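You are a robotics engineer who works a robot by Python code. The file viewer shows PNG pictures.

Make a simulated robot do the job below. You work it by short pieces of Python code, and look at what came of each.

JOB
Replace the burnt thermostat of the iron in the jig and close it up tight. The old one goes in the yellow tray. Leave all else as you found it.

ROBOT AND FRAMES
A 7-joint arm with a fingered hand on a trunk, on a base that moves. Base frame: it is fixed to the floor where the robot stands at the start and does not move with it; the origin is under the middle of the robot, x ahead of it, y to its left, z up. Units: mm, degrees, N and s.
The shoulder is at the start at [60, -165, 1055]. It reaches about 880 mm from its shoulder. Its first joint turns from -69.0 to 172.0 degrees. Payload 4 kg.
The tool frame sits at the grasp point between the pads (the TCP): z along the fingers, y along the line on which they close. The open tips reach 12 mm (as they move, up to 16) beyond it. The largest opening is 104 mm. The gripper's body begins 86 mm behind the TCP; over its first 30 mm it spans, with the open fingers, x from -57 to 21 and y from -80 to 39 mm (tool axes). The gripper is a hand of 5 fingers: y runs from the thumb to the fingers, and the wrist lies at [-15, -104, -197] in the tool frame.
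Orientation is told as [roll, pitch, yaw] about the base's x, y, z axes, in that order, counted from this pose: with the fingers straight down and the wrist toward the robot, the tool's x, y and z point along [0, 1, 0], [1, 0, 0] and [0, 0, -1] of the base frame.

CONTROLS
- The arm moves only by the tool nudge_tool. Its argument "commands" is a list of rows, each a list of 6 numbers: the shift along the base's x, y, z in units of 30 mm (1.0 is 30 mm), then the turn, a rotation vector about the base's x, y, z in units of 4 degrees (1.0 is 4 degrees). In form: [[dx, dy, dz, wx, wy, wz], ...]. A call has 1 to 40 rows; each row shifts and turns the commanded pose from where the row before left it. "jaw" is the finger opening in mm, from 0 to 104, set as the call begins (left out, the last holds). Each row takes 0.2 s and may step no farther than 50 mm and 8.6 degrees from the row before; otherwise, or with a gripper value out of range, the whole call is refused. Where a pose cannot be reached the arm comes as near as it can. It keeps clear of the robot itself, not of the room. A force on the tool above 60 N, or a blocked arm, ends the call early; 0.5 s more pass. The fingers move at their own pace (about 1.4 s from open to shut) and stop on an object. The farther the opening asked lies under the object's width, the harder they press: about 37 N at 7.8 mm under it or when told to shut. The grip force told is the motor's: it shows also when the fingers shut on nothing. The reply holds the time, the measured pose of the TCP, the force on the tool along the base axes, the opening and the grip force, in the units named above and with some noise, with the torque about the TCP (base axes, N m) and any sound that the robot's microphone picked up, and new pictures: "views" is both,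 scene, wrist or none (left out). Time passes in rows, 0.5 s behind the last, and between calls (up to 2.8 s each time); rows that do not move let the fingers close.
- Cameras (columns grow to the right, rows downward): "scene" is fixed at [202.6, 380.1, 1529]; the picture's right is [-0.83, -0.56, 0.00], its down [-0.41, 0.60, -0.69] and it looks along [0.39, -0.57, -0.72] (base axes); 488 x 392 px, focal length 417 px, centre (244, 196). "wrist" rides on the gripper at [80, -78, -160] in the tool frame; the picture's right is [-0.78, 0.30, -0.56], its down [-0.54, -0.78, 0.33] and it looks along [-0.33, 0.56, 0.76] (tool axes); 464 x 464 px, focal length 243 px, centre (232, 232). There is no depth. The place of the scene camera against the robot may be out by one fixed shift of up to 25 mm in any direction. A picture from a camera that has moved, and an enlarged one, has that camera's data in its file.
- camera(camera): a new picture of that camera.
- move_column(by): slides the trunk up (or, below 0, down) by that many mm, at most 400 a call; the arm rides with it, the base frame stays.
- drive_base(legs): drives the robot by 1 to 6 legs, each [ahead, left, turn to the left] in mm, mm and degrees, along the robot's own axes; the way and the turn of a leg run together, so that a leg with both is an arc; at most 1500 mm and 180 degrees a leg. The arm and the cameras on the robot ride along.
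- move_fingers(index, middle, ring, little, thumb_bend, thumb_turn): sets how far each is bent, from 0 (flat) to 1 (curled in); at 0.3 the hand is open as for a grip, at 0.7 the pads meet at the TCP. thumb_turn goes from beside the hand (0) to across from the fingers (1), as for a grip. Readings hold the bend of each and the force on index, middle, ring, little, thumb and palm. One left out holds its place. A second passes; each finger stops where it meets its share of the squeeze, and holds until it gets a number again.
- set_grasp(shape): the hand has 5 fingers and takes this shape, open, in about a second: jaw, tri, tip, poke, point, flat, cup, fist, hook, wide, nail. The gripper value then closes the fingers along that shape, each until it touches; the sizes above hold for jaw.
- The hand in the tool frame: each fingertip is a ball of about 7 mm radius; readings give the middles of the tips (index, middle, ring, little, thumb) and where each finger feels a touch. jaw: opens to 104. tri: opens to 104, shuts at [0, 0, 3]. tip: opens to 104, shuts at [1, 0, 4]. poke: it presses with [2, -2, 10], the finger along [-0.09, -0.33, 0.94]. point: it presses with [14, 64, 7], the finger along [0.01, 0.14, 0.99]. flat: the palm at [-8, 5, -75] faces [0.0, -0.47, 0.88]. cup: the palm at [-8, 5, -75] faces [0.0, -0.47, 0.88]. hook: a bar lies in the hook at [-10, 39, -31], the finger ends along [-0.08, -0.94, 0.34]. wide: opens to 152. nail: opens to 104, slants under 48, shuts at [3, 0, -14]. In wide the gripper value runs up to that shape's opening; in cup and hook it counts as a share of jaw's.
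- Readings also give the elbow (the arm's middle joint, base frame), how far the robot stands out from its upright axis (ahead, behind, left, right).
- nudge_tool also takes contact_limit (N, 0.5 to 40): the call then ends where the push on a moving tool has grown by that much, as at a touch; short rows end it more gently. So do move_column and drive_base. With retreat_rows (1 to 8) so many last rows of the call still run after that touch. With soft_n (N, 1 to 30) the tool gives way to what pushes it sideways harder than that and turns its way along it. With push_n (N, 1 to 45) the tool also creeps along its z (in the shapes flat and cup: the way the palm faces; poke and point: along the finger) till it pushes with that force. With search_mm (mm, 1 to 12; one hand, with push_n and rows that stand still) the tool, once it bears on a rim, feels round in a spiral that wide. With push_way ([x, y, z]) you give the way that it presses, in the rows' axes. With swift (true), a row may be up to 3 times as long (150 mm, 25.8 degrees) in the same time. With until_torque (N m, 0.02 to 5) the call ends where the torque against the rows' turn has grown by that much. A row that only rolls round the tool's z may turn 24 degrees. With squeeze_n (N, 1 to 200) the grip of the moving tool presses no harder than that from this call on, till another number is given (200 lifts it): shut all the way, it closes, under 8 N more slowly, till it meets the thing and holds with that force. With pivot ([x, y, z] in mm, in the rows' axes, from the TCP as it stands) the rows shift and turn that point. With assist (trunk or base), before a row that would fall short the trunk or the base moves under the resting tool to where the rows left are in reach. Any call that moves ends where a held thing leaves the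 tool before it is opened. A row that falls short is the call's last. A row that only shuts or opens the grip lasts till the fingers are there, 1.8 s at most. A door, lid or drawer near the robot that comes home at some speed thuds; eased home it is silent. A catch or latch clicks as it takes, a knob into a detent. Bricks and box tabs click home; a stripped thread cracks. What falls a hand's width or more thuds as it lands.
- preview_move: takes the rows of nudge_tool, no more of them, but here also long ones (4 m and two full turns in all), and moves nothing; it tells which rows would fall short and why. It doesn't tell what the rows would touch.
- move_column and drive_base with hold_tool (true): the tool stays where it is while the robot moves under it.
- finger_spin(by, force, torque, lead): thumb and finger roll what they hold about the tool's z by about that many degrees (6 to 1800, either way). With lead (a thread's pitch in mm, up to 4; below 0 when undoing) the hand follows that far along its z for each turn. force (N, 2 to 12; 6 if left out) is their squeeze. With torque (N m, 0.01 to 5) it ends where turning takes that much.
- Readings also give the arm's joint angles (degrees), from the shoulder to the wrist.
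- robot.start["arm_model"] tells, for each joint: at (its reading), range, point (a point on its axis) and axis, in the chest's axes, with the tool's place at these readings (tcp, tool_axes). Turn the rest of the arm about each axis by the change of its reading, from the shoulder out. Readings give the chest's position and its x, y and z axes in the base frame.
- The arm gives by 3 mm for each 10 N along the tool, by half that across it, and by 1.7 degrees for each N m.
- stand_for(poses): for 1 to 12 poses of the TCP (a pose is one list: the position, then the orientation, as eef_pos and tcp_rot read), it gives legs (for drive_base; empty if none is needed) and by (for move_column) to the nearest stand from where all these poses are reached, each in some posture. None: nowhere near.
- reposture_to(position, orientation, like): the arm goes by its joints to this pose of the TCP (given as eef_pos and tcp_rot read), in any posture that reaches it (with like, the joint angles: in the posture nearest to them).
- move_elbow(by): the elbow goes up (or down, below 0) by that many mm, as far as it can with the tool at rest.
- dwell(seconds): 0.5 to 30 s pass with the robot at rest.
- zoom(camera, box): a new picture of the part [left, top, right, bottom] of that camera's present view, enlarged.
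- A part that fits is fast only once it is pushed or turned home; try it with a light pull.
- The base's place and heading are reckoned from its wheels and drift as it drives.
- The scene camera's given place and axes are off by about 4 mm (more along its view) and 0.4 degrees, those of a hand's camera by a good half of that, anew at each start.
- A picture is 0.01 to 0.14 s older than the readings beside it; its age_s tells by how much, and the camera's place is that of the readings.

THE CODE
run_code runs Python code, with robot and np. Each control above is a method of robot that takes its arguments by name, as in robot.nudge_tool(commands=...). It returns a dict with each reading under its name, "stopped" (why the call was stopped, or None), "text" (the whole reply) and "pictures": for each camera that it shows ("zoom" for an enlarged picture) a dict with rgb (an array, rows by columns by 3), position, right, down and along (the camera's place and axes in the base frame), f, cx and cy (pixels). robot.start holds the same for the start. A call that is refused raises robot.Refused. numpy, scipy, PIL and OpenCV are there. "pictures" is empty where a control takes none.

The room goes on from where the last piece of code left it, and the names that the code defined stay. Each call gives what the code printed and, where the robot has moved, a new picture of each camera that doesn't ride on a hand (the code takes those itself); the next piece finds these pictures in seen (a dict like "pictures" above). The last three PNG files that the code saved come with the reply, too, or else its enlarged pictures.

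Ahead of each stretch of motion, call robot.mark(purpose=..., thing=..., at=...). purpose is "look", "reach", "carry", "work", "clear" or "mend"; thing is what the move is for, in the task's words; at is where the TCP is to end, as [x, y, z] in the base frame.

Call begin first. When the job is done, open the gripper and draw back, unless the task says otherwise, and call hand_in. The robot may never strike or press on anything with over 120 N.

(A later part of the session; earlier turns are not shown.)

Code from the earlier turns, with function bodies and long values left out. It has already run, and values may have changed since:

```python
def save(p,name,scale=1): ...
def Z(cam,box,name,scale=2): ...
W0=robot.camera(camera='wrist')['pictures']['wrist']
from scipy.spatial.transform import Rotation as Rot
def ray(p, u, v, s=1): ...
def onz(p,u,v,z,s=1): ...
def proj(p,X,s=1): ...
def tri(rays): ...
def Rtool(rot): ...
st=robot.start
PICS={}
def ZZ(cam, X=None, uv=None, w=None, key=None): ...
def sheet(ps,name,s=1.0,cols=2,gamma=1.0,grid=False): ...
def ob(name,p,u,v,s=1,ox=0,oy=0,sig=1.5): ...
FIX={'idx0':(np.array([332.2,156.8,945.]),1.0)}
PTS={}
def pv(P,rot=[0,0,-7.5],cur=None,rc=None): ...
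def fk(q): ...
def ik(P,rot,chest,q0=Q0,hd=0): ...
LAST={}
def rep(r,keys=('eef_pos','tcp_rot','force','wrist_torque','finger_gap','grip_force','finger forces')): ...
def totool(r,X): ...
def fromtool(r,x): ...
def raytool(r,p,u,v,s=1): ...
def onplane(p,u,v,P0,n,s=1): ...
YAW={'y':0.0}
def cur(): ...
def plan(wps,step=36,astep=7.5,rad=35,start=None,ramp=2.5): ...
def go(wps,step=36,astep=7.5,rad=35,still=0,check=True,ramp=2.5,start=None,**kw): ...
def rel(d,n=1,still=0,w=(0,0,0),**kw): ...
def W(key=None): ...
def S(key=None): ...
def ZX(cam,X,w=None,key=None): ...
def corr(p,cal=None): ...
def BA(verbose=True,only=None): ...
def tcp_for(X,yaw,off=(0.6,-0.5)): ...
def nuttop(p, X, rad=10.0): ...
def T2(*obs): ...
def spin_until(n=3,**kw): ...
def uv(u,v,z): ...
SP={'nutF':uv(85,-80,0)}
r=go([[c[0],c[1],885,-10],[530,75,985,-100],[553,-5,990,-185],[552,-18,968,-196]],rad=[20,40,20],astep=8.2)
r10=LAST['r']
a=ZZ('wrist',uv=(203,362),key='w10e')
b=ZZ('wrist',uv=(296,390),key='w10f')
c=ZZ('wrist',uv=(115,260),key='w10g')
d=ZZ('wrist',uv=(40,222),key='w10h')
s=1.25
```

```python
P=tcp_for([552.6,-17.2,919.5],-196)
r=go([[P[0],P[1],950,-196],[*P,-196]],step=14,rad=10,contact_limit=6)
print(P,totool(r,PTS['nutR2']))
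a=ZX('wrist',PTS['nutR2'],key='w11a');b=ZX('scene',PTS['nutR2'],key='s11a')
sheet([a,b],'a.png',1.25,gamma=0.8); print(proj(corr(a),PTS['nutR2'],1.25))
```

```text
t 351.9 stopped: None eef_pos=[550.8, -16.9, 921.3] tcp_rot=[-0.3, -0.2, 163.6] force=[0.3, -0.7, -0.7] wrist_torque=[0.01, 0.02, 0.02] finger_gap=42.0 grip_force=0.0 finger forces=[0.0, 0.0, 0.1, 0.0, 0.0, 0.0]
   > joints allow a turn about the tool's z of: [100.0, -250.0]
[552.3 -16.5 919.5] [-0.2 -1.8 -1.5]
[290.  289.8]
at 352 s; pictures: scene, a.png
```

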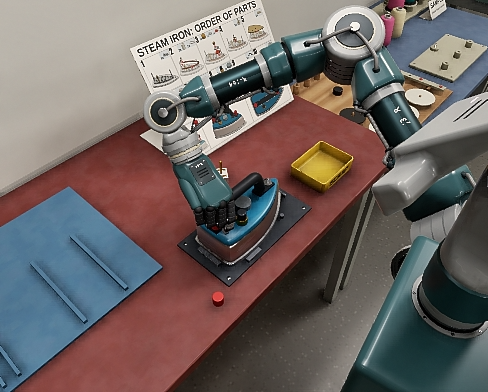

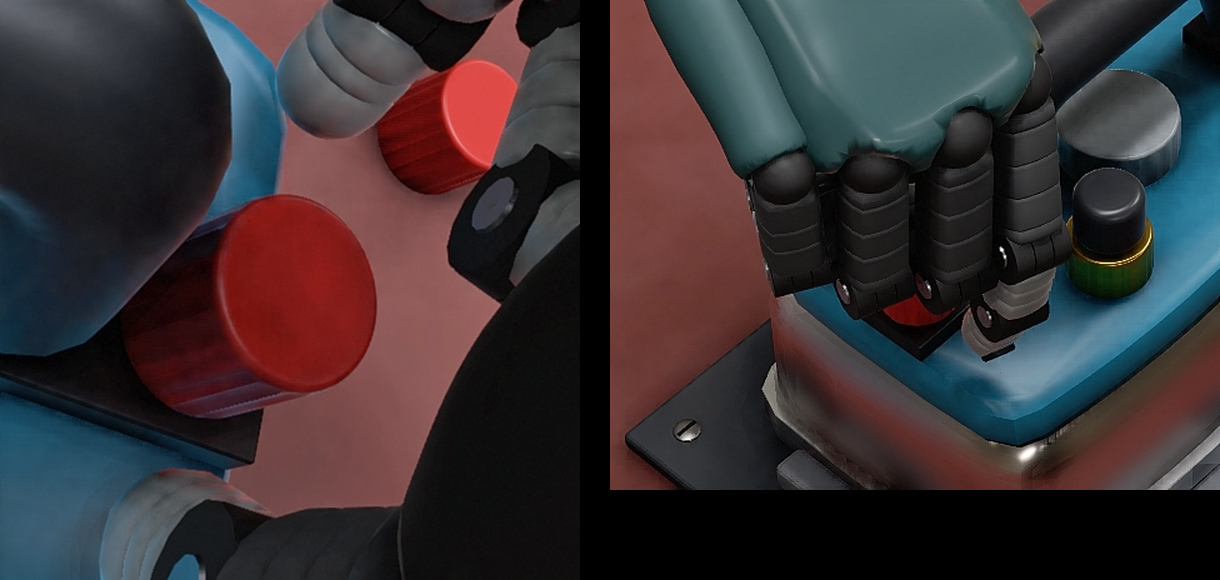

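```python
r=rel([1.4,0.7,-1.8],w=(0.3,0.2,0))
robot.mark(purpose='work',thing='rear cap nut: unscrew',at=[552.4,-16.5,928])
r=rep(robot.finger_spin(by=-1800,force=10,lead=-1.0)); print(r['fingertips'])
a=ZX('wrist',PTS['nutR2'],key='w12a');b=ZX('scene',PTS['nutR2'],key='s12a')
sheet([a,b],'a.png',1.25,gamma=0.8)
```

```text
t 353.0 stopped: None eef_pos=[551.6, -16.7, 920.0] tcp_rot=[-0.3, -0.2, 163.7] force=[-0.5, -0.4, 0.3] wrist_torque=[-0.01, -0.02, 0.04] finger_gap=42.0 grip_force=0.0 finger forces=[0.0, 0.0, 0.1, 0.0, 0.0, 0.0]
   > joints allow a turn about the tool's z of: [100.0, -250.0]
t 383.4 stopped: the grip shut on nothing eef_pos=[535.9, -14.2, 926.1] tcp_rot=[1.1, -1.6, -94.5] force=[-3.4, -2.4, -0.5] wrist_torque=[-0.01, -0.01, -0.07] finger_gap=0.0 grip_force=18.9 finger forces=[0.0, 0.0, 0.0, 0.1, 0.0, 0.0]
   > mean force: [-1.86, -1.33, 0.11]
   > fingers rolled: -101.0
   > strokes: 3
   > stopped: the grip shut on nothing
[[3.0, 0.5, 1.9], [-9.2, -3.1, -55.3], [-24.4, -7.4, -64.9], [-36.3, -6.8, -69.0], [-5.4, 4.3, -1.3]]
at 383 s; pictures: scene, a.png
```

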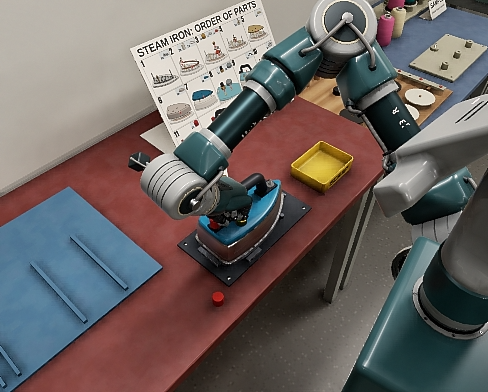

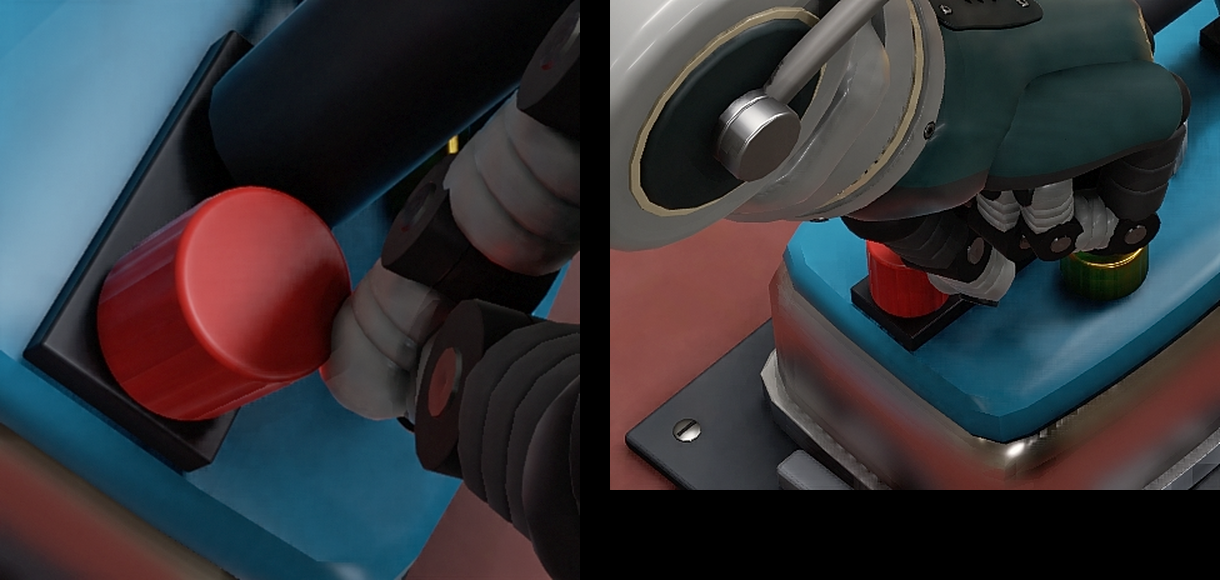

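```python
r=LAST['r']; print(r['text'])
save(W(),'a.png',2)
a=ZX('wrist',fromtool(r,[5,25,-15]),w=130); sheet([a],'b.png',2,gamma=0.6)
sheet([ZX('scene',[540,-90,900],w=130)],'c.png',2,gamma=0.7)
print(onz(corr(PICS['w12a']),262,282,923,1.25))
```

```text
time: 383.4
eef_pos: [535.9, -14.2, 926.1]
tcp_rot: [1.1, -1.6, -94.5]
force: [-3.4, -2.4, -0.5]
mean force: [-1.86, -1.33, 0.11]
wrist_torque: [-0.01, -0.01, -0.07]
finger_gap: 0.0
grip_force: 18.9
shape: tip
bend: [0.72, 0.98, 1.0, 1.0, 0.7, 1.0]
finger forces: [0.0, 0.0, 0.0, 0.1, 0.0, 0.0]
fingertips: [[3.0, 0.5, 1.9], [-9.2, -3.1, -55.3], [-24.4, -7.4, -64.9], [-36.3, -6.8, -69.0], [-5.4, 4.3, -1.3]]
joint angles: [127.3, 18.3, -119.7, 110.6, -66.7, 103.5, -8.2]
elbow: [435.4, -183.6, 1242.2]
trunk travel left (down, up): [-548.0, 362.0]
robot x, y, heading: [107.9, 75.5, 0.1]
stands out: [462.0, 240.0, 240.0, 328.0]
chest position: [111.8, 68.8, 1053.5]
chest axes: [[1.0, 0.0021, -0.0018], [-0.0021, 1.0, 0.0019], [0.0018, -0.0019, 1.0]]
fingers rolled: -101.0
strokes: 3
stopped: the grip shut on nothing
[556.  -16.5 923. ]
at 383 s; pictures: a.png, b.png, c.png
```

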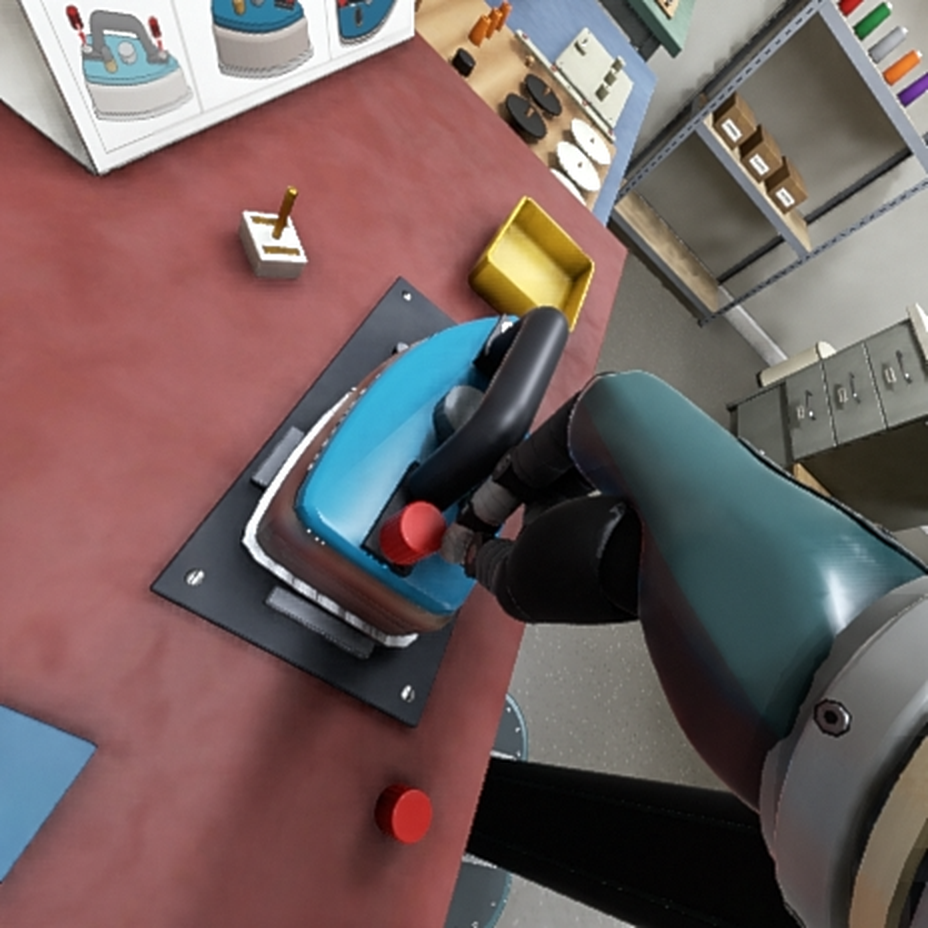

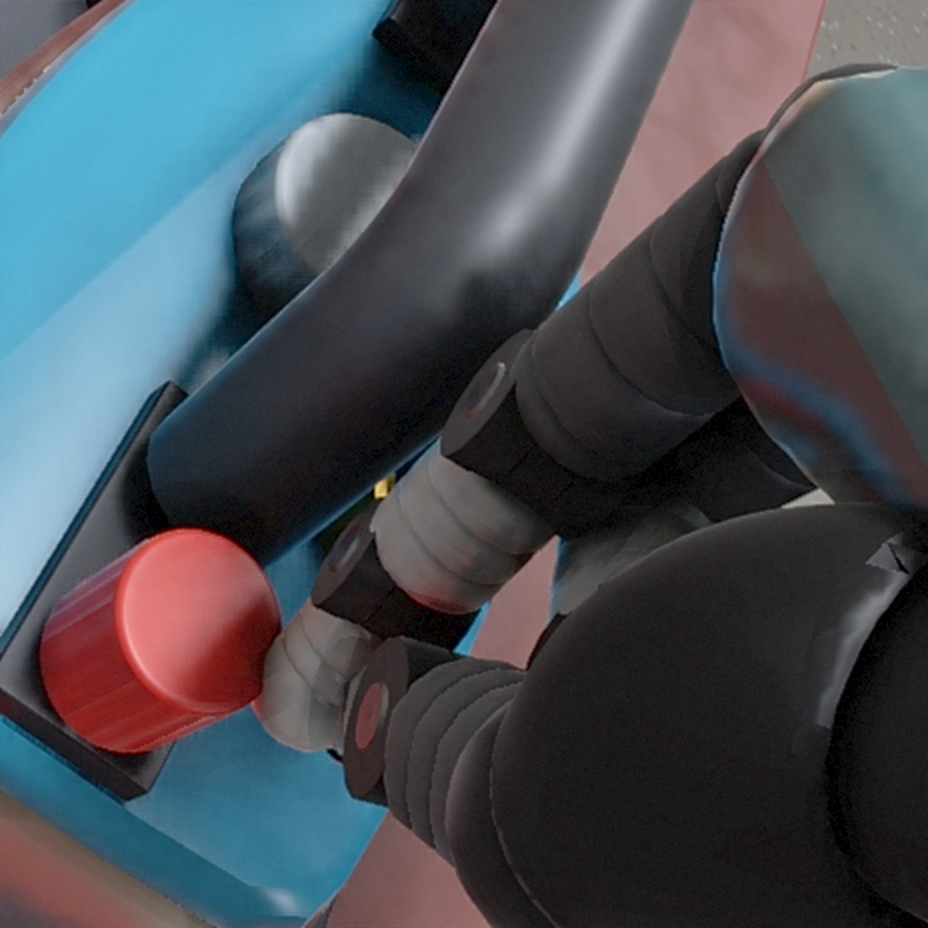

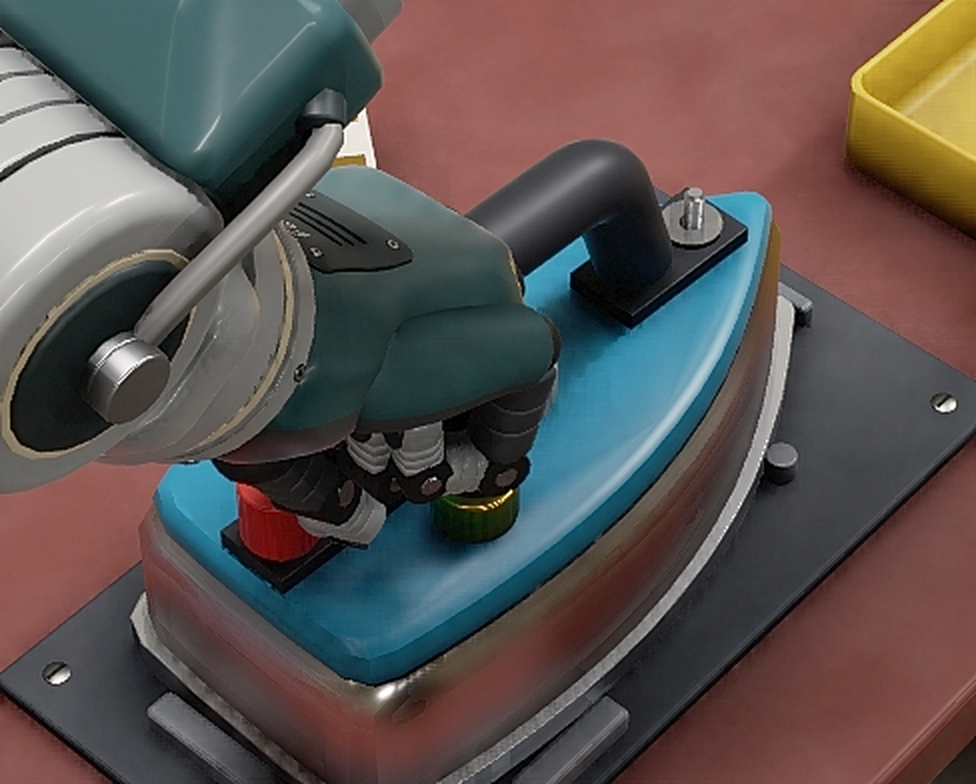

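```python
robot.mark(purpose='mend',thing='rear cap nut: grip anew',at=[556,-16,920])
c=cur(); print(c)
r=go([[530,-13,934,0.5,-0.8,-95],[533,-13,988,-105],[556,-16.5,988,-195],[556,-16.5,955,-216]],rad=[6,18,12],astep=8.2,step=25,jaw=34)
a=ZX('wrist',[556,-16.5,923],key='w13a');b=ZX('scene',[556,-16.5,923],key='s13a')
sheet([a,b],'a.png',1.25,gamma=0.8)
```

```text
[535.9 -14.2 926.1   1.1  -1.6 -94.5]
t 387.4 stopped: None eef_pos=[558.4, -16.3, 955.2] tcp_rot=[0.0, -0.2, 144.1] force=[0.2, -0.6, 0.3] wrist_torque=[-0.03, -0.02, -0.01] finger_gap=33.2 grip_force=0.0 finger forces=[0.0, 0.0, 0.0, 0.1, 0.0, 0.0]
   > joints allow a turn about the tool's z of: [90.0, -270.0]
at 387 s; pictures: scene, a.png
```

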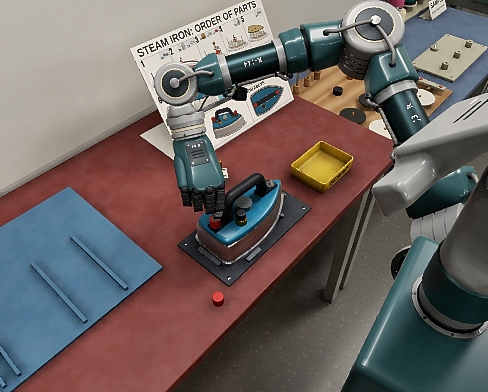

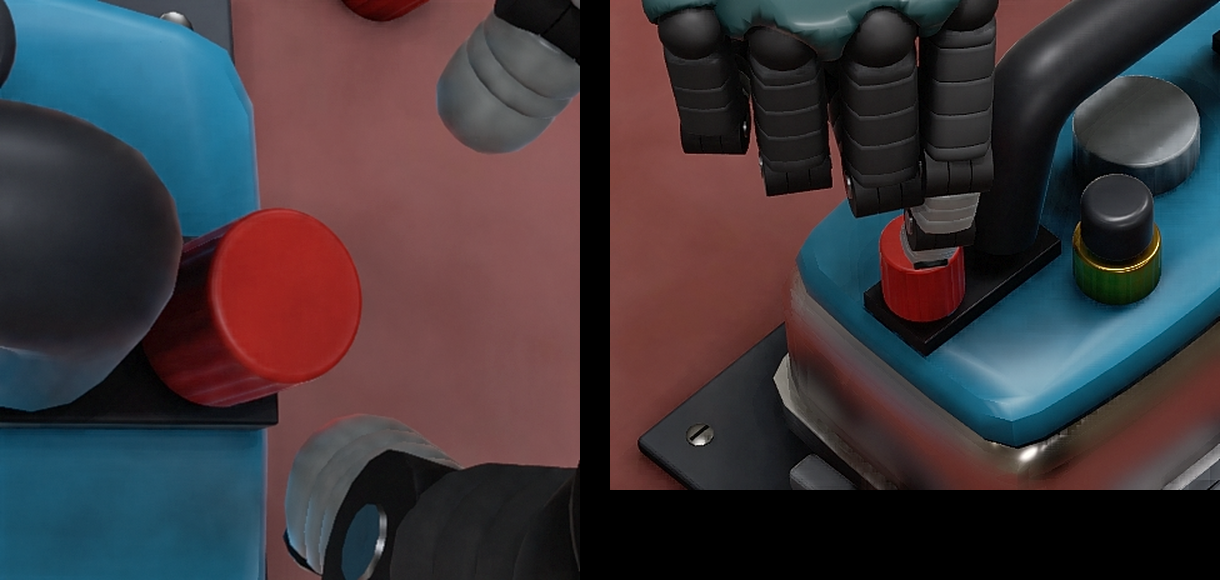

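```python
X,e=T2(('w13a',285,296,1.25),('s13a',921.5,245,1.25,610)); print(X,e)
NR=X.copy()
P=tcp_for([NR[0],NR[1],920.0],-216)
r=go([[P[0],P[1],940,-216],[*P,-216]],step=12,rad=6,contact_limit=5)
print(P,totool(r,NR))
a=ZX('wrist',NR,key='w14a');b=ZX('scene',NR,key='s14a')
sheet([a,b],'a.png',1.25,gamma=0.8)
```

```text
[555.8 -17.5 922.4] [0.87, 0.87]
t 389.4 stopped: None eef_pos=[555.2, -15.6, 920.7] tcp_rot=[0.2, 0.1, 144.1] force=[-0.3, 0.7, -0.3] wrist_torque=[-0.02, 0.02, -0.01] finger_gap=33.2 grip_force=0.0 finger forces=[0.0, 0.0, 0.1, 0.0, 0.1, 0.0]
   > joints allow a turn about the tool's z of: [80.0, -270.0]
[555.8 -16.7 920. ] [ 1.2 -1.6 -1.7]
at 389 s; pictures: scene, a.png
```

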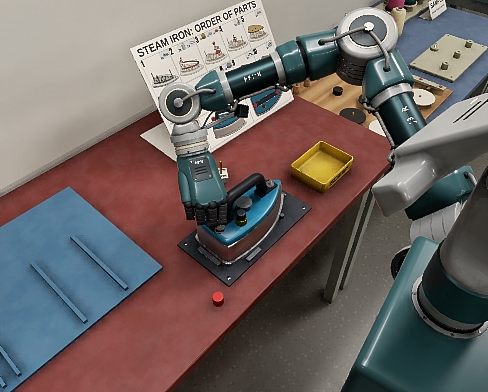

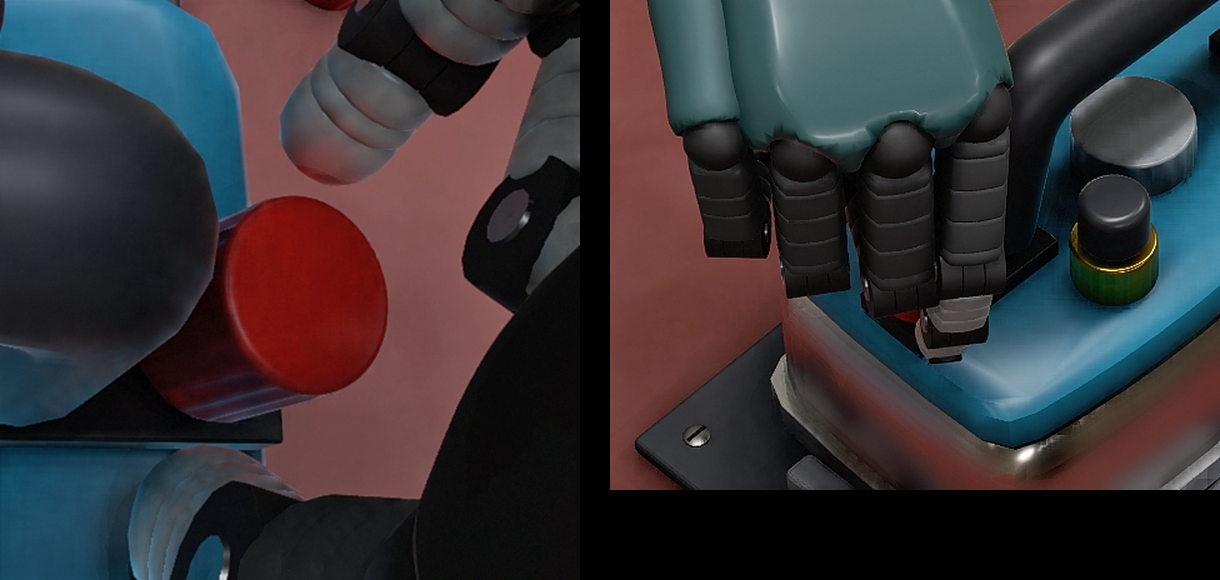

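```python
X=onz(corr(PICS['w14a']),305,296,923,1.25); print(X,totool(LAST['r'],X))
robot.mark(purpose='work',thing='rear cap nut: unscrew',at=[555.5,-16,927])
r=rep(robot.finger_spin(by=-55,force=8)); print(r['fingertips'])
a=ZX('wrist',NR,key='w15a');b=ZX('scene',NR,key='s15a')
sheet([a,b],'a.png',1.25,gamma=0.8)
```

```text
[556.7 -16.2 923. ] [-0.4 -1.6 -2.3]
t 398.8 stopped: None eef_pos=[555.4, -16.2, 920.7] tcp_rot=[0.2, 0.1, 144.1] force=[-0.2, -0.7, 0.1] wrist_torque=[0.01, 0.02, -0.03] finger_gap=20.1 grip_force=0.1 finger forces=[0.0, 0.2, 0.1, 0.0, 0.0, 0.0]
   > mean force: [-0.96, 0.91, 0.07]
   > fingers rolled: -53.0
   > strokes: 3
[[1.0, 16.9, 5.0], [-8.4, -3.0, -50.8], [-24.8, -5.4, -59.3], [-36.3, -7.2, -65.4], [-0.7, -20.9, 3.0]]
at 399 s; pictures: scene, a.png
```

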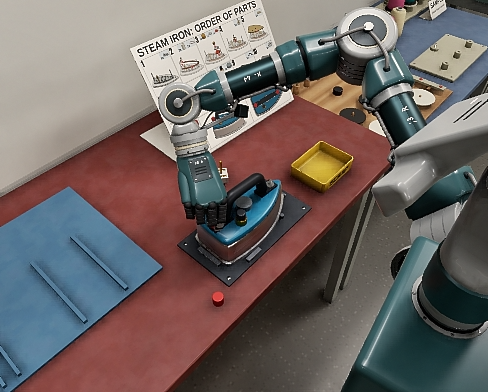

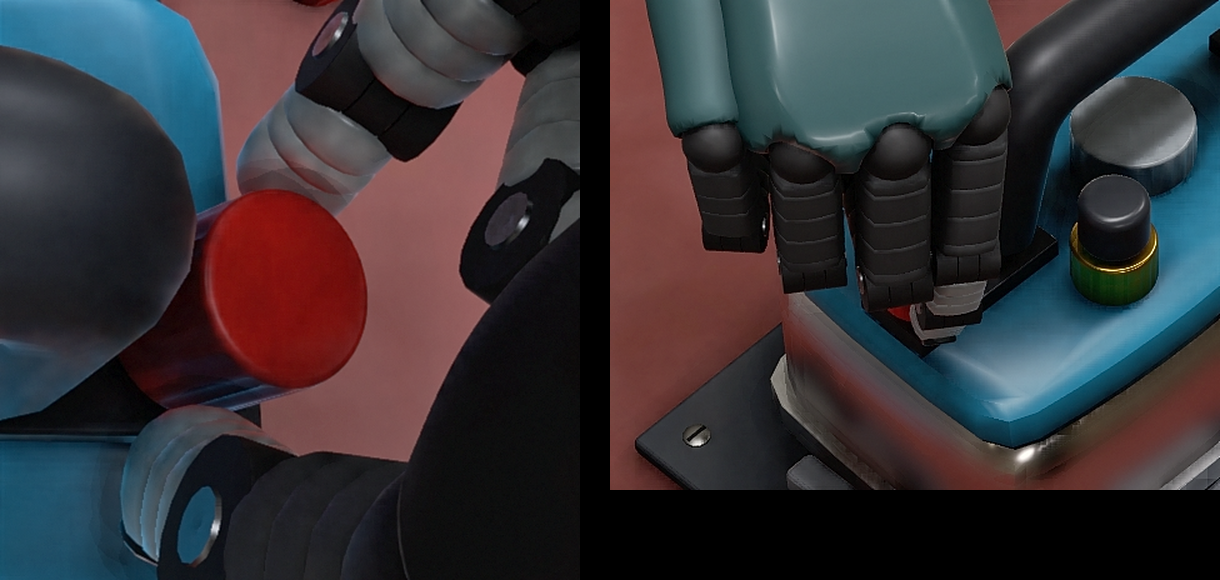

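```python
for k,(u,v) in (('w13a',(285,296)),('w14a',(305,296)),('w15a',(285,289))):
    p=PICS[k]; print(k,p['cx'],p['cy'],p['f'],p['age_s'],p['position'],np.round(p['along'],4).tolist(),np.round(p['right'],4).tolist(),((np.array([u,v])/1.25-[p['cx'],p['cy']])/6).round(2).tolist(),onz(corr(p),u,v,923,1.25))
for i in range(3):
    p=W(); print(np.round(p['position'],2).tolist(),np.round(p['along'],4).tolist())
```

```text
w13a 368.7 -46.5 1456.6 0.033 [ 576.3 -126.6 1116.1] [-0.2577, 0.5966, -0.76] [0.2172, 0.8022, 0.556] [-23.45, 47.22] [556.6 -17.3 923. ]
w14a 243.4 -21.3 1456.6 0.024 [ 572.9 -126.4 1082.4] [-0.2567, 0.5927, -0.7634] [0.2151, 0.8051, 0.5528] [0.1, 43.02] [556.7 -16.2 923. ]
w15a 229.3 -22.2 1458.5 0.046 [ 572.3 -126.7 1080.3] [-0.2567, 0.5914, -0.7644] [0.2147, 0.8061, 0.5515] [-0.22, 42.23] [555.7 -18.5 923. ]
[572.3, -126.7, 1080.3] [-0.2567, 0.5914, -0.7644]
[572.3, -126.7, 1080.3] [-0.2567, 0.5914, -0.7644]
[572.3, -126.7, 1080.3] [-0.2567, 0.5914, -0.7644]
at 399 s; pictures: none, as the robot has not moved
```

```python
def nud(rows,**kw):
    r=robot.nudge_tool(commands=[[float(x) for x in row] for row in rows],**kw); LAST['r']=r; return r
def touchc(r):
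    t=r.get('touch')
    if t is None: return None
    try:
        return (np.array(t[0],float)+np.array(t[4],float))/2
    except Exception: return None
def short(r,tag=''):
    print(tag,r['time'],r['eef_pos'],r['tcp_rot'],'F',r['force'],'T',r['wrist_torque'],'gap',r['finger_gap'],'ff',r['finger forces'][0],r['finger forces'][4],'tc',touchc(r),r['stopped'] or '',r.get('sound') or '')
def turnrows(deg,n=3):
    z=Rtool(LAST['r']['tcp_rot'])[:,2]
    return [np.r_[0,0,0,-z*deg/4/n]]*n
def back_to(C,yaw,opening=27,off=(0.3,-0.9)):
    # open and swing back, ending centred on C
    tgt=np.r_[tcp_for(C,yaw,off),0,0,yaw]
    rows,Q=plan([tgt],astep=8.4,ramp=1)
    r=nud([[0]*6]*2+rows,jaw=opening); YAW['y']=yaw; return r
def stroke(deg,dz,sq=8,off=(0.3,-0.9),**kw):
    n=int(np.ceil(abs(deg)/8.5)); R=Rtool(LAST['r']['tcp_rot'])
    rows=[[0]*6]*3+[[0,0,dz/30/n,0,0,deg/4/n]]*n
    r=nud(rows,jaw=0,squeeze_n=sq,pivot=[float(x) for x in R@np.array([off[0],off[1],0])],**kw); YAW['y']+=deg; cur(); return r
C=np.array([556.0,-17.2,920.3]); TURN=0
for i in range(3):
    if i: short(back_to(C,-217),'back')
    r=stroke(60,0.16); TURN+=60; C[2]+=0.16; short(r,'turn')
print(r['text'])
a=ZX('wrist',NR,key='w15a');b=ZX('scene',NR,key='s15a')
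sheet([a,b],'a.png',1.25,gamma=0.8)
```

```text
turn 401.8 [554.8, -17.3, 920.2] [-0.2, -0.3, -156.1] F [-3.5, 2.4, 1.2] T [0.01, 0.02, 0.01] gap 15.2 ff 8.1 6.2 tc [0.2 0.2 2.7]  
back 405.5 [557.4, -18.3, 921.2] [0.4, 0.3, 142.7] F [-0.5, 0.0, 0.3] T [0.02, -0.02, 0.0] gap 26.3 ff 0.0 0.0 tc None  
turn 408.6 [554.3, -15.9, 919.7] [0.2, 0.1, -156.6] F [-3.5, 4.6, -0.7] T [-0.01, 0.03, -0.03] gap 17.9 ff 8.5 6.1 tc [1.6 0.7 3.2]  
back 412.0 [557.7, -17.7, 922.4] [0.2, 0.2, 142.4] F [0.0, 0.6, 0.0] T [0.01, 0.0, 0.0] gap 26.4 ff 0.1 0.0 tc None  
turn 415.2 [555.7, -17.4, 921.2] [-0.1, 0.4, -156.9] F [-2.1, 5.7, 0.4] T [0.02, 0.04, 0.0] gap 14.0 ff 7.4 7.6 tc [-0.5  1.   3. ]  
time: 415.2
eef_pos: [555.7, -17.4, 921.2]
tcp_rot: [-0.1, 0.4, -156.9]
force: [-2.1, 5.7, 0.4]
wrist_torque: [0.02, 0.04, 0.0]
finger_gap: 14.0
grip_force: 8.1
shape: tip
bend: [0.63, 1.0, 1.0, 1.0, 0.65, 1.0]
finger forces: [7.4, 0.1, 0.1, 0.0, 7.6, 0.0]
fingertips: [[0.5, 16.1, 4.1], [-6.9, -1.9, -59.0], [-23.9, -5.0, -64.4], [-36.9, -5.7, -70.8], [-0.7, -14.3, 2.8]]
touch: [[0.0, 11.1, 4.1], -, -, -, [-1.0, -9.2, 2.0]]
joint angles: [115.9, 24.6, -115.6, 90.3, -45.2, 107.0, 35.5]
elbow: [460.1, -217.6, 1185.2]
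joints allow a turn about the tool's z of: [140.0, -210.0]
trunk travel left (down, up): [-549.0, 361.0]
robot x, y, heading: [107.9, 75.5, 0.1]
stands out: [597.0, 240.0, 240.0, 368.0]
chest position: [112.4, 69.1, 1054.7]
chest axes: [[1.0, 0.0024, -0.0024], [-0.0024, 1.0, 0.0006], [0.0024, -0.0006, 1.0]]
at 415 s; pictures: scene, a.png
```

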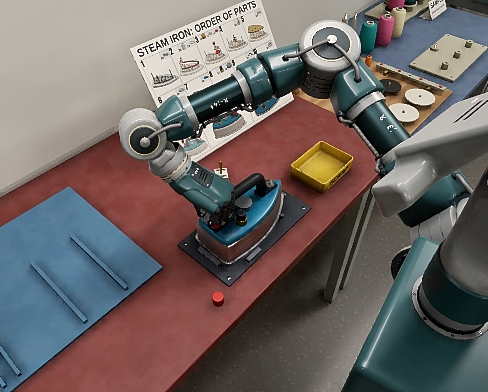

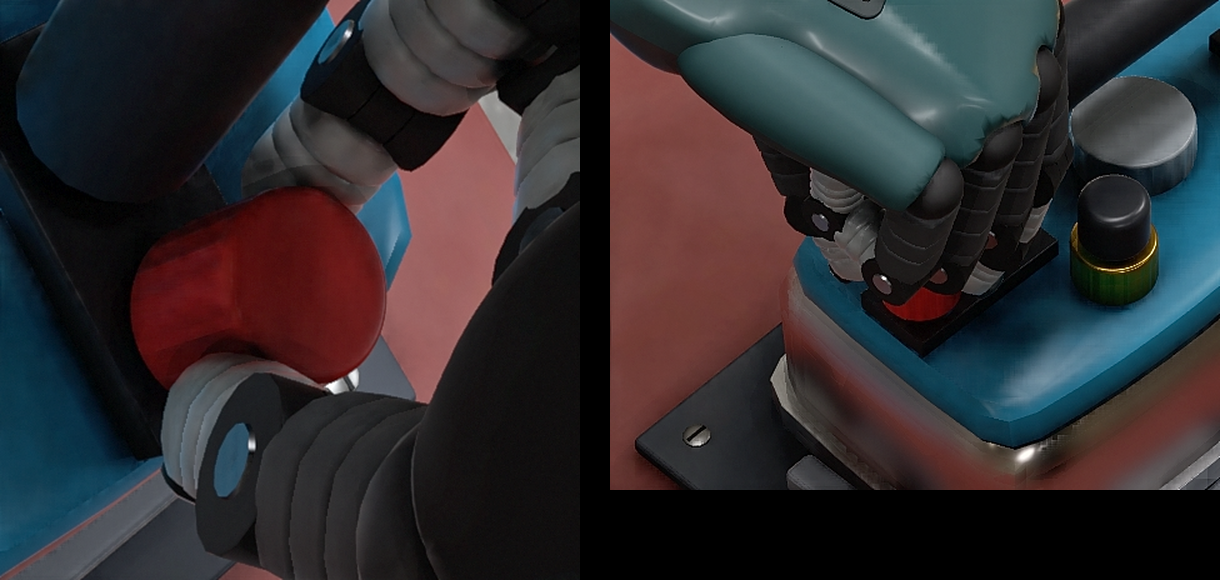

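```python
def back(deg,corr_,opening=27,off=(0.3,-0.5),level=True):
    r=LAST['r']; n=int(np.ceil(abs(deg)/8.5)); R=Rtool(r['tcp_rot'])
    w=np.zeros(3)
    if level:
        z=R[:,2]; w=np.degrees(np.cross(z,[0,0,-1.]))*0.4
    rows=[[0]*6]*2+[np.r_[np.array(corr_)/30/n,(w+[0,0,deg])/4/n]]*n
    r=nud(rows,jaw=opening,pivot=[float(x) for x in R@np.array([off[0],off[1],0])]); YAW['y']+=deg; cur(); return r
def cycle(sign,yaw0,zt,span=60,dz=0.16,sq=8,**kw):
    # back to yaw0 with open fingers, then grip and turn by sign*span
    r=LAST['r']; c=cur(); F=np.array(r['force'])
    cr=np.r_[np.clip(0.17*F[:2],-1.2,1.2),np.clip(0.6*(zt-c[2]),-1.5,1.5)]
    rb=back(yaw0-c[5],cr)
    r=stroke(sign*span,sign*dz,sq=sq,off=(0.3,-0.5),**kw)
    print('  b',rb['eef_pos'],rb['tcp_rot'],rb['force'],end=' | '); short(r)
    return r
for i in range(9):
    r=cycle(1,-217,920.3+TURN/360*0.9); TURN+=60
    if r['stopped'] or np.linalg.norm(r['force'])>12 or r['finger_gap']<10: break
print(TURN)
a=ZX('wrist',NR,key='w15a');b=ZX('scene',NR,key='s15a')
sheet([a,b],'a.png',1.25,gamma=0.7)
```

```text
b [556.8, -19.2, 919.7] [0.3, 0.1, 142.4] [0.1, 0.4, 0.7] |  422.4 [556.0, -16.9, 920.3] [-0.2, 0.2, -157.0] F [-2.8, 2.4, 0.3] T [-0.01, 0.03, -0.07] gap 17.9 ff 6.5 6.1 tc [0.1 1.9 2.9]  
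  b [556.5, -16.0, 920.1] [0.3, -0.1, 142.5] [-0.4, -0.7, 0.0] |  428.9 [556.3, -16.1, 920.2] [0.0, 0.0, -157.3] F [-2.4, 2.7, 0.2] T [0.0, 0.03, -0.03] gap 14.1 ff 6.3 6.3 tc [-0.1  1.6  3.6]  
  b [555.7, -16.8, 923.0] [0.3, 0.0, 143.0] [-0.9, -0.7, -0.3] |  435.6 [555.5, -16.6, 922.8] [0.0, 0.2, -157.1] F [-2.8, 2.3, 0.5] T [-0.02, 0.01, -0.02] gap 15.8 ff 8.9 6.7 tc [0.3 1.2 3.5]  
  b [553.5, -17.5, 921.2] [0.3, 0.1, 143.1] [-0.6, -0.3, -0.4] |  442.4 [554.3, -17.2, 921.1] [0.2, -0.3, -156.8] F [0.0, -2.5, 0.3] T [-0.02, 0.01, -0.06] gap 14.6 ff 8.4 7.4 tc [0.8 0.8 3.6]  
  b [555.0, -16.9, 920.8] [0.1, 0.1, 142.6] [-0.1, -0.4, 0.2] |  449.4 [555.3, -18.3, 919.6] [-0.2, -0.1, -156.9] F [1.3, 3.0, -0.5] T [-0.01, 0.01, -0.03] gap 17.1 ff 4.9 7.4 tc [ 0.8 -0.2  2.5]  
  b [555.3, -16.2, 921.6] [0.1, 0.2, 142.7] [-0.6, -0.1, 1.1] |  456.1 [553.2, -15.7, 921.8] [0.1, -0.2, -157.0] F [-2.2, 1.1, 0.5] T [-0.04, 0.05, -0.03] gap 13.5 ff 8.8 6.6 tc [ 1.6 -0.1  3.7]  
  b [555.4, -16.2, 922.5] [0.2, 0.1, 142.9] [-0.3, 0.0, -0.1] |  462.7 [554.4, -16.1, 922.2] [-0.1, 0.2, -157.0] F [-2.1, 0.8, 0.2] T [0.03, 0.03, -0.01] gap 16.6 ff 8.7 6.5 tc [0.9 0.3 3.5]  
  b [557.6, -16.8, 922.2] [0.3, -0.1, 142.4] [0.1, 0.1, 0.2] |  469.2 [554.5, -16.7, 922.2] [0.2, 0.0, -157.0] F [-3.8, 0.4, 0.6] T [-0.01, 0.0, -0.02] gap 15.6 ff 8.5 5.9 tc [0.2 0.5 3. ]  
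  b [553.7, -16.9, 922.6] [0.3, 0.3, 142.5] [0.4, -0.4, 0.1] |  475.8 [554.1, -17.0, 922.6] [0.0, 0.2, -157.3] F [-1.3, -1.0, -0.3] T [-0.01, 0.03, -0.03] gap 15.0 ff 7.6 6.3 tc [1.  0.2 3.5]  
720
at 476 s; pictures: scene, a.png
```

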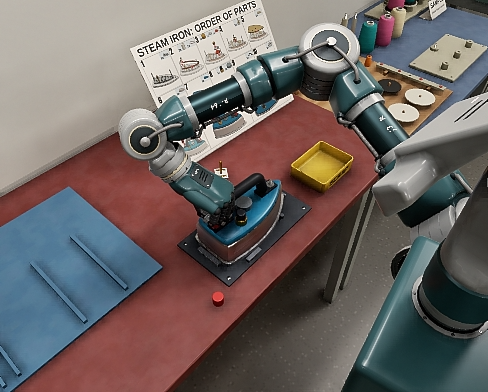

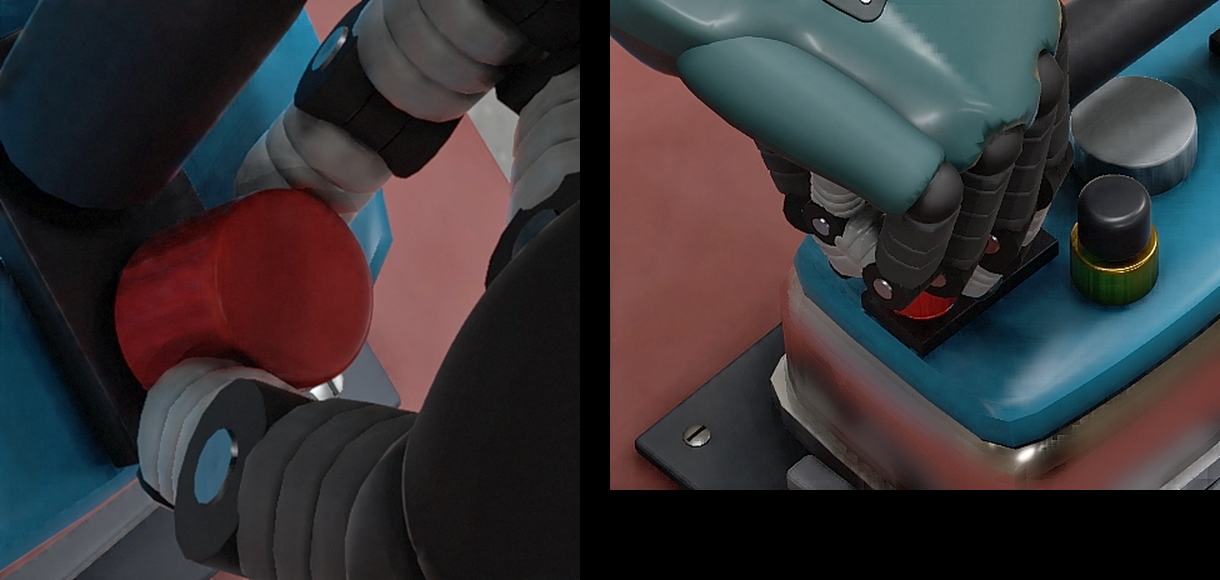

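```python
for i in range(13):
    r=cycle(1,-217,920.3+TURN/360*0.9); TURN+=60
    if r['stopped'] or np.linalg.norm(r['force'])>12 or r['finger_gap']<10 or r.get('sound'): break
print(TURN)
a=ZX('wrist',NR,key='w15a');b=ZX('scene',NR,key='s15a')
sheet([a,b],'a.png',1.25,gamma=0.7)
```

```text
b [552.9, -15.2, 922.3] [0.2, -0.1, 142.8] [0.1, 0.1, 0.3] |  482.5 [553.8, -16.1, 921.2] [0.1, -0.1, -157.2] F [-1.5, -1.8, 0.4] T [0.02, 0.04, -0.05] gap 16.4 ff 8.0 5.8 tc [ 1.1 -0.2  3.3]  
  b [554.0, -16.2, 922.6] [0.4, -0.1, 143.1] [-0.1, -0.1, -0.2] |  489.3 [554.1, -15.7, 922.0] [0.2, 0.0, -156.6] F [-2.2, 0.1, 1.3] T [-0.04, 0.02, 0.0] gap 18.9 ff 7.8 5.8 tc [ 1.4 -0.6  2.6]  
  b [554.3, -15.7, 922.2] [0.1, 0.1, 142.7] [0.2, -0.9, 0.2] |  496.1 [552.2, -16.4, 921.8] [-0.3, -0.1, -157.0] F [-3.8, 0.5, 1.5] T [-0.01, 0.01, -0.03] gap 17.7 ff 7.4 4.8 tc [ 0.4 -0.9  2.8]  
  b [554.1, -16.5, 923.7] [-0.1, 0.2, 143.0] [0.2, 0.1, -0.2] |  502.6 [553.0, -17.6, 923.9] [0.0, -0.3, -157.0] F [-2.1, -1.8, 0.9] T [0.0, 0.04, -0.04] gap 16.0 ff 8.4 6.4 tc [ 1.1 -1.3  2.2]  
  b [553.5, -17.2, 924.0] [0.0, 0.2, 142.6] [-0.5, 0.2, -0.3] |  509.1 [553.9, -16.9, 923.0] [-0.4, 0.1, -157.1] F [0.3, -1.6, 1.1] T [0.0, 0.01, -0.03] gap 12.2 ff 8.5 7.6 tc [0.5 0.1 3.4]  
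  b [553.9, -16.5, 922.6] [0.2, 0.0, 142.9] [0.5, -0.3, -0.4] |  515.7 [553.5, -17.0, 922.4] [-0.2, 0.0, -157.1] F [-1.5, -1.4, -0.8] T [0.01, 0.01, -0.04] gap 18.2 ff 7.5 5.1 tc [ 1.  -1.2  3. ]  
  b [554.7, -16.1, 921.2] [0.5, 0.3, 142.9] [0.2, 1.4, 0.3] |  522.3 [553.5, -17.9, 923.3] [-0.1, 0.2, -157.3] F [-1.7, -0.8, -0.3] T [0.0, 0.01, 0.0] gap 14.9 ff 5.2 3.7 tc [ 0.4 -0.2  3.2]  
  b [552.9, -14.8, 921.6] [0.1, 0.2, 143.2] [-0.8, -0.1, -0.1] |  528.8 [552.6, -14.8, 921.9] [-0.2, 0.2, -156.9] F [-2.1, 0.3, -0.8] T [0.01, 0.05, -0.03] gap 16.2 ff 5.1 3.0 tc [ 1.8 -0.2  3.5]  
  b [554.2, -16.3, 923.0] [0.6, 0.0, 143.1] [0.5, -0.4, 1.2] |  535.5 [553.6, -17.0, 922.4] [0.4, 0.2, -156.6] F [-2.8, 0.4, -0.1] T [0.0, 0.01, -0.07] gap 14.0 ff 9.1 6.9 tc [1.5 0.4 4.1]  
  b [553.2, -15.5, 924.7] [0.5, -0.1, 142.8] [0.1, 0.0, 0.4] |  542.4 [553.0, -16.8, 925.5] [0.2, 0.0, -157.2] F [-1.8, -0.7, 0.6] T [0.01, 0.0, 0.0] gap 14.3 ff 4.5 3.1 tc [ 0.9 -2.2  3. ]  
  b [555.2, -15.0, 923.6] [0.2, -0.1, 142.9] [-0.5, -0.4, 0.1] |  549.1 [551.9, -16.1, 922.3] [0.3, 0.1, -156.9] F [-1.5, -2.2, 1.1] T [0.0, 0.02, 0.01] gap 14.3 ff 8.7 7.0 tc [ 0.4 -0.7  3.7]  
  b [553.7, -14.9, 925.6] [0.3, 0.0, 142.6] [0.1, 0.2, -1.3] |  555.6 [551.5, -15.9, 925.4] [-0.1, -0.2, -157.0] F [-1.6, -2.7, -0.4] T [0.01, 0.03, -0.02] gap 15.5 ff 8.5 6.8 tc [ 1.5 -1.4  3. ]  
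  b [554.3, -15.9, 924.0] [0.0, 0.0, 142.8] [1.0, 0.1, 0.3] |  562.2 [553.1, -17.1, 922.7] [0.2, 0.1, -156.8] F [-0.5, -2.6, 1.0] T [-0.01, 0.06, -0.01] gap 15.9 ff 7.7 5.7 tc [ 0.5 -1.6  3.3]  
1500
at 562 s; pictures: scene, a.png
```

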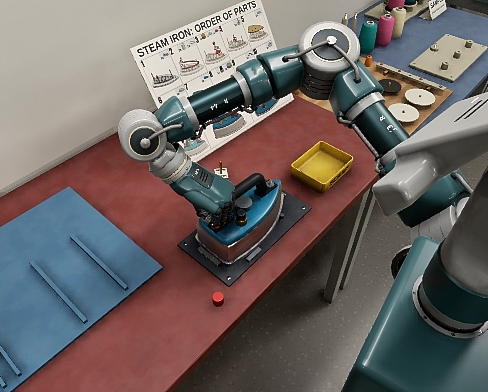

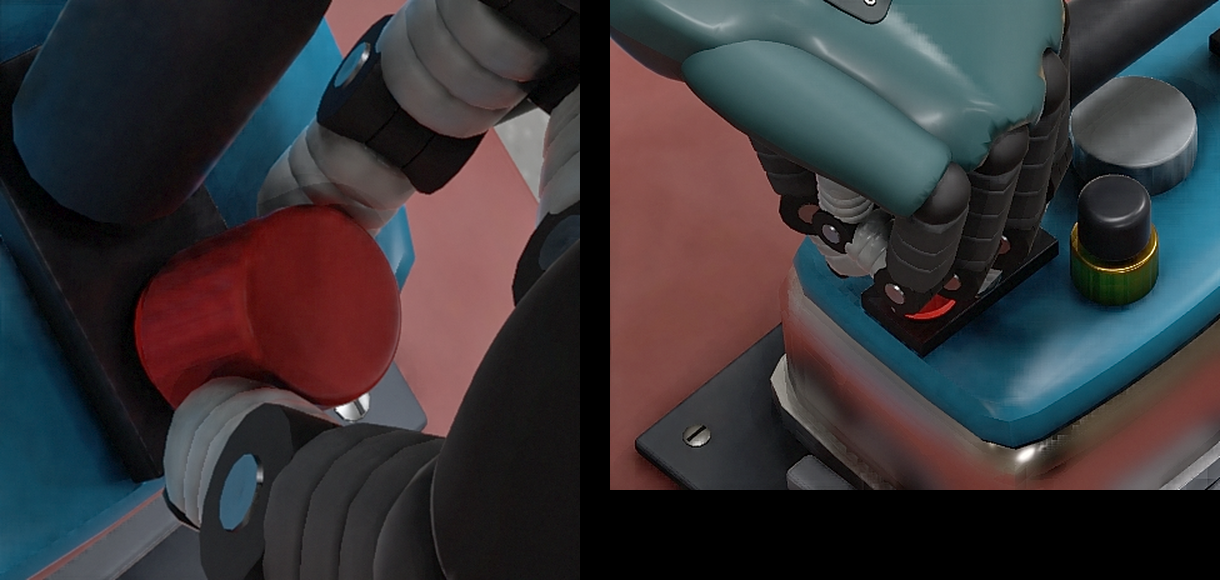

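```python
r=rel([0,0,7],n=4,contact_limit=3)
a=ZX('wrist',NR,key='w15a');b=ZX('scene',NR,key='s15a')
sheet([a,b],'a.png',1.25,gamma=0.7)
```

```text
t 563.3 stopped: None eef_pos=[552.9, -16.1, 929.8] tcp_rot=[-0.2, 0.0, -157.0] force=[-1.6, 0.3, -1.1] wrist_torque=[0.0, 0.02, -0.02] finger_gap=14.7 grip_force=7.7 finger forces=[7.1, 0.0, 0.0, 0.0, 6.0, 0.0]
   > touch: [[-0.3, 8.6, 3.4], -, -, -, [1.5, -11.2, 3.1]]
   > joints allow a turn about the tool's z of: [140.0, -210.0]
at 563 s; pictures: scene, a.png
```

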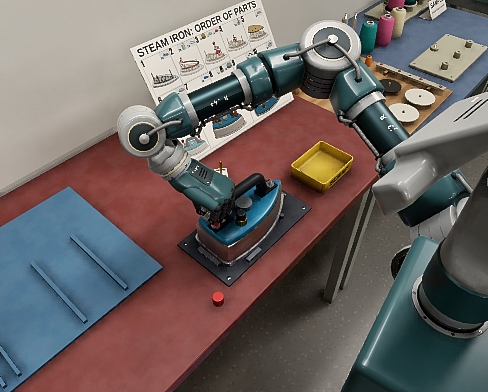

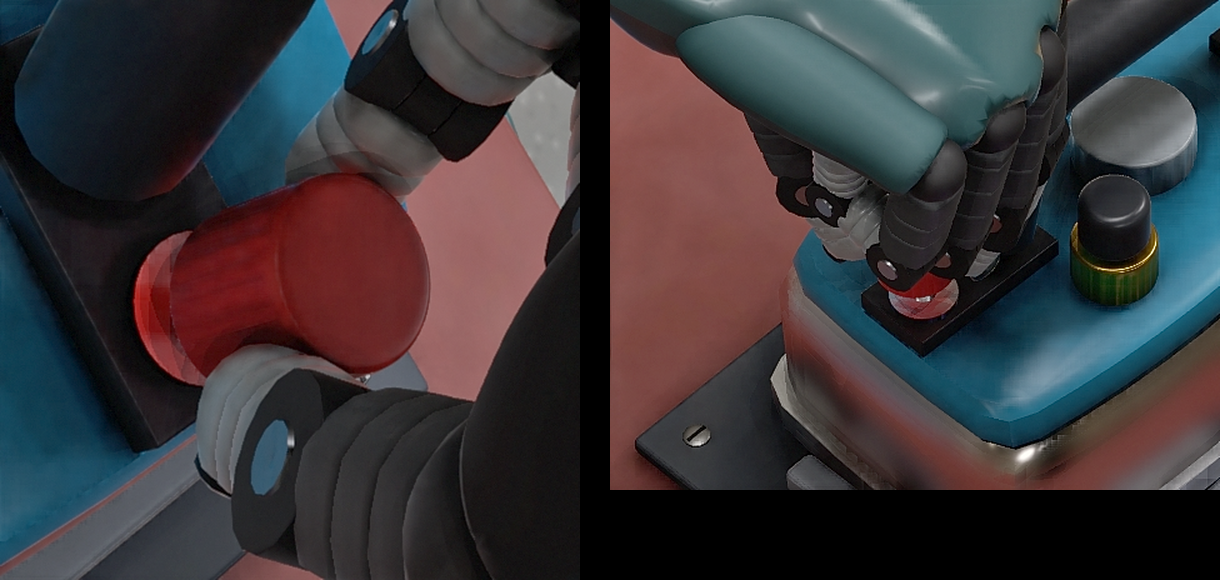

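```python
EST={'p':np.array([553.2,-16.3,930.2]),'v':0.3}
SM=0.8**2
def upd(r,delta=None,exact=True):
    m=np.array(r['eef_pos'],float)
    if delta is None or not exact or r['stopped']: EST['p']=m; EST['v']=SM
    else:
        pr=EST['p']+delta; v=EST['v']+0.05+ (0.2 if np.linalg.norm(delta)>50 else 0)
        if np.abs(m-pr).max()>3.2: v=5
        K=v/(v+SM); EST['p']=pr+K*(m-pr); EST['v']=v*(1-K)
    LAST['r']=r
def nud(rows,**kw):
    rows=[[float(x) for x in row] for row in rows]
    r=robot.nudge_tool(commands=rows,**kw)
    A=np.array(rows); d=A[:,:3].sum(0)*30
    if kw.get('pivot') is not None:
        pv_=np.array(kw['pivot']); Rr=Rot.from_rotvec(A[:,3:].sum(0)*4,degrees=True).as_matrix(); d=d+pv_-Rr@pv_
    upd(r,d,exact=not any(k in kw for k in('soft_n','push_n','search_mm')))
    return r
def cur():
    r=LAST['r']; rot=np.array(r['tcp_rot'],float)
    rot[2]+=360*round((YAW['y']-rot[2])/360); YAW['y']=rot[2]
    return np.r_[EST['p'],rot]
def rep(r,keys=('eef_pos','tcp_rot','force','wrist_torque','finger_gap','grip_force','finger forces')):
    LAST['r']=r
    print('t',r.get('time'),'est',EST['p'],*[f"{k}={r.get(k)}" for k in keys])
    known=('time','eef_pos','tcp_rot','force:','wrist_torque','finger_gap','grip_force','shape','bend','finger forces','fingertips','joint','elbow','trunk travel','robot x','stands out','chest')
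    for l in r['text'].split('\n'):
        if l.strip() and not l.startswith(known): print('   >',l)
    return r
def go(wps,step=36,astep=7.5,rad=35,still=0,pre=0,check=True,ramp=2.5,start=None,**kw):
    rows,Q=plan(wps,step,astep,rad,ramp=ramp,start=start)
    rows=[[0.]*6]*pre+rows+[[0.]*6]*still
    assert len(rows)<=40,len(rows)
    if check:
        t=robot.preview_move(commands=rows)['text']
        if not t.startswith('every row'): raise RuntimeError(t)
    r=nud(rows,**kw)
    YAW['y']=Q[-1][5]
    return rep(r)
def rel(d,n=1,still=0,pre=0,w=(0,0,0),**kw):
    return rep(nud([[0.]*6]*pre+[np.r_[np.array(d)/30/n,np.array(w)/4/n]]*n+[[0.]*6]*still,**kw))
def shape(s):
    r=robot.set_grasp(shape=s); upd(r,np.zeros(3)); return rep(r)
# wrist pictures: replace the noisy place in the picture by the filtered one
def fixpic(p):
    if p['cam']=='wrist':
        r=LAST['r']; A=np.stack([p['right'],p['down'],p['along']],1)
        Rt=A@np.linalg.inv(CAMR); p['raw']=np.array(p['position']); p['Rt']=Rt
        p['position']=EST['p']+Rt@CAMP; p['tcp']=EST['p'].copy()
    return p
W0_=robot.start['pictures'].get('wrist',W0)
Rs=Rtool(st['tcp_rot']); CAMR=Rs.T@np.stack([W0['right'],W0['down'],W0['along']],1); CAMP=Rs.T@(W0['position']-np.array(st['eef_pos']))
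print(np.round(CAMR,4).tolist(),CAMP)
p=W(); r=LAST['r']; Rr=Rtool(r['tcp_rot']); print(np.round(Rr.T@np.stack([p['right'],p['down'],p['along']],1),4).tolist(),Rr.T@(p['position']-np.array(r['eef_pos'])))
SP['nutR']=uv(85,-10,0); P=SP['nutR']
robot.mark(purpose='carry',thing='rear cap nut',at=[float(P[0]),float(P[1]),837])
c=cur()
r=go([[c[0],c[1],955,*c[3:]],[P[0],P[1],950,-170],[P[0],P[1],845,-175]],rad=[12,35],step=30)
r=rel([0,0,-14],n=7,contact_limit=2.0)
a=ZX('wrist',fromtool(r,[0,0,5]),key='w16a'); sheet([a],'a.png',1.5,gamma=0.7)
```

```text
[[-0.7775, -0.5337, -0.3328], [0.2955, -0.7771, 0.5556], [-0.5552, 0.3336, 0.7619]] [  81.   -79.3 -159.8]
[[-0.7774, -0.5346, -0.3317], [0.2956, -0.7758, 0.5575], [-0.5553, 0.3353, 0.7611]] [  81.7  -78.3 -160. ]
t 565.5 est [552.8  66.7 845.6] eef_pos=[552.6, 66.3, 846.2] tcp_rot=[0.2, 0.0, -175.0] force=[0.1, -0.9, -0.2] wrist_torque=[-0.01, -0.02, 0.03] finger_gap=15.2 grip_force=3.3 finger forces=[3.0, 0.0, 0.0, 0.0, 3.0, 0.1]
   > touch: [[0.2, 7.8, 3.4], -, -, -, [2.0, -11.9, 2.8]]
t 567.4 est [553.6  66.3 834.9] eef_pos=[553.6, 66.3, 834.9] tcp_rot=[0.2, 0.0, -175.0] force=[0.3, 0.0, -0.3] wrist_torque=[0.01, 0.0, -0.03] finger_gap=15.3 grip_force=4.3 finger forces=[3.7, 0.0, 0.0, 0.0, 4.1, 0.0]
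   > touch: [[0.2, 8.0, 3.8], -, -, -, [1.4, -12.4, 2.8]]
   > stopped in row 7: the force on the tool changed by as much as was asked; the commanded pose now lies on the row's line, as far along as the tool got
at 567 s; pictures: scene, a.png
```

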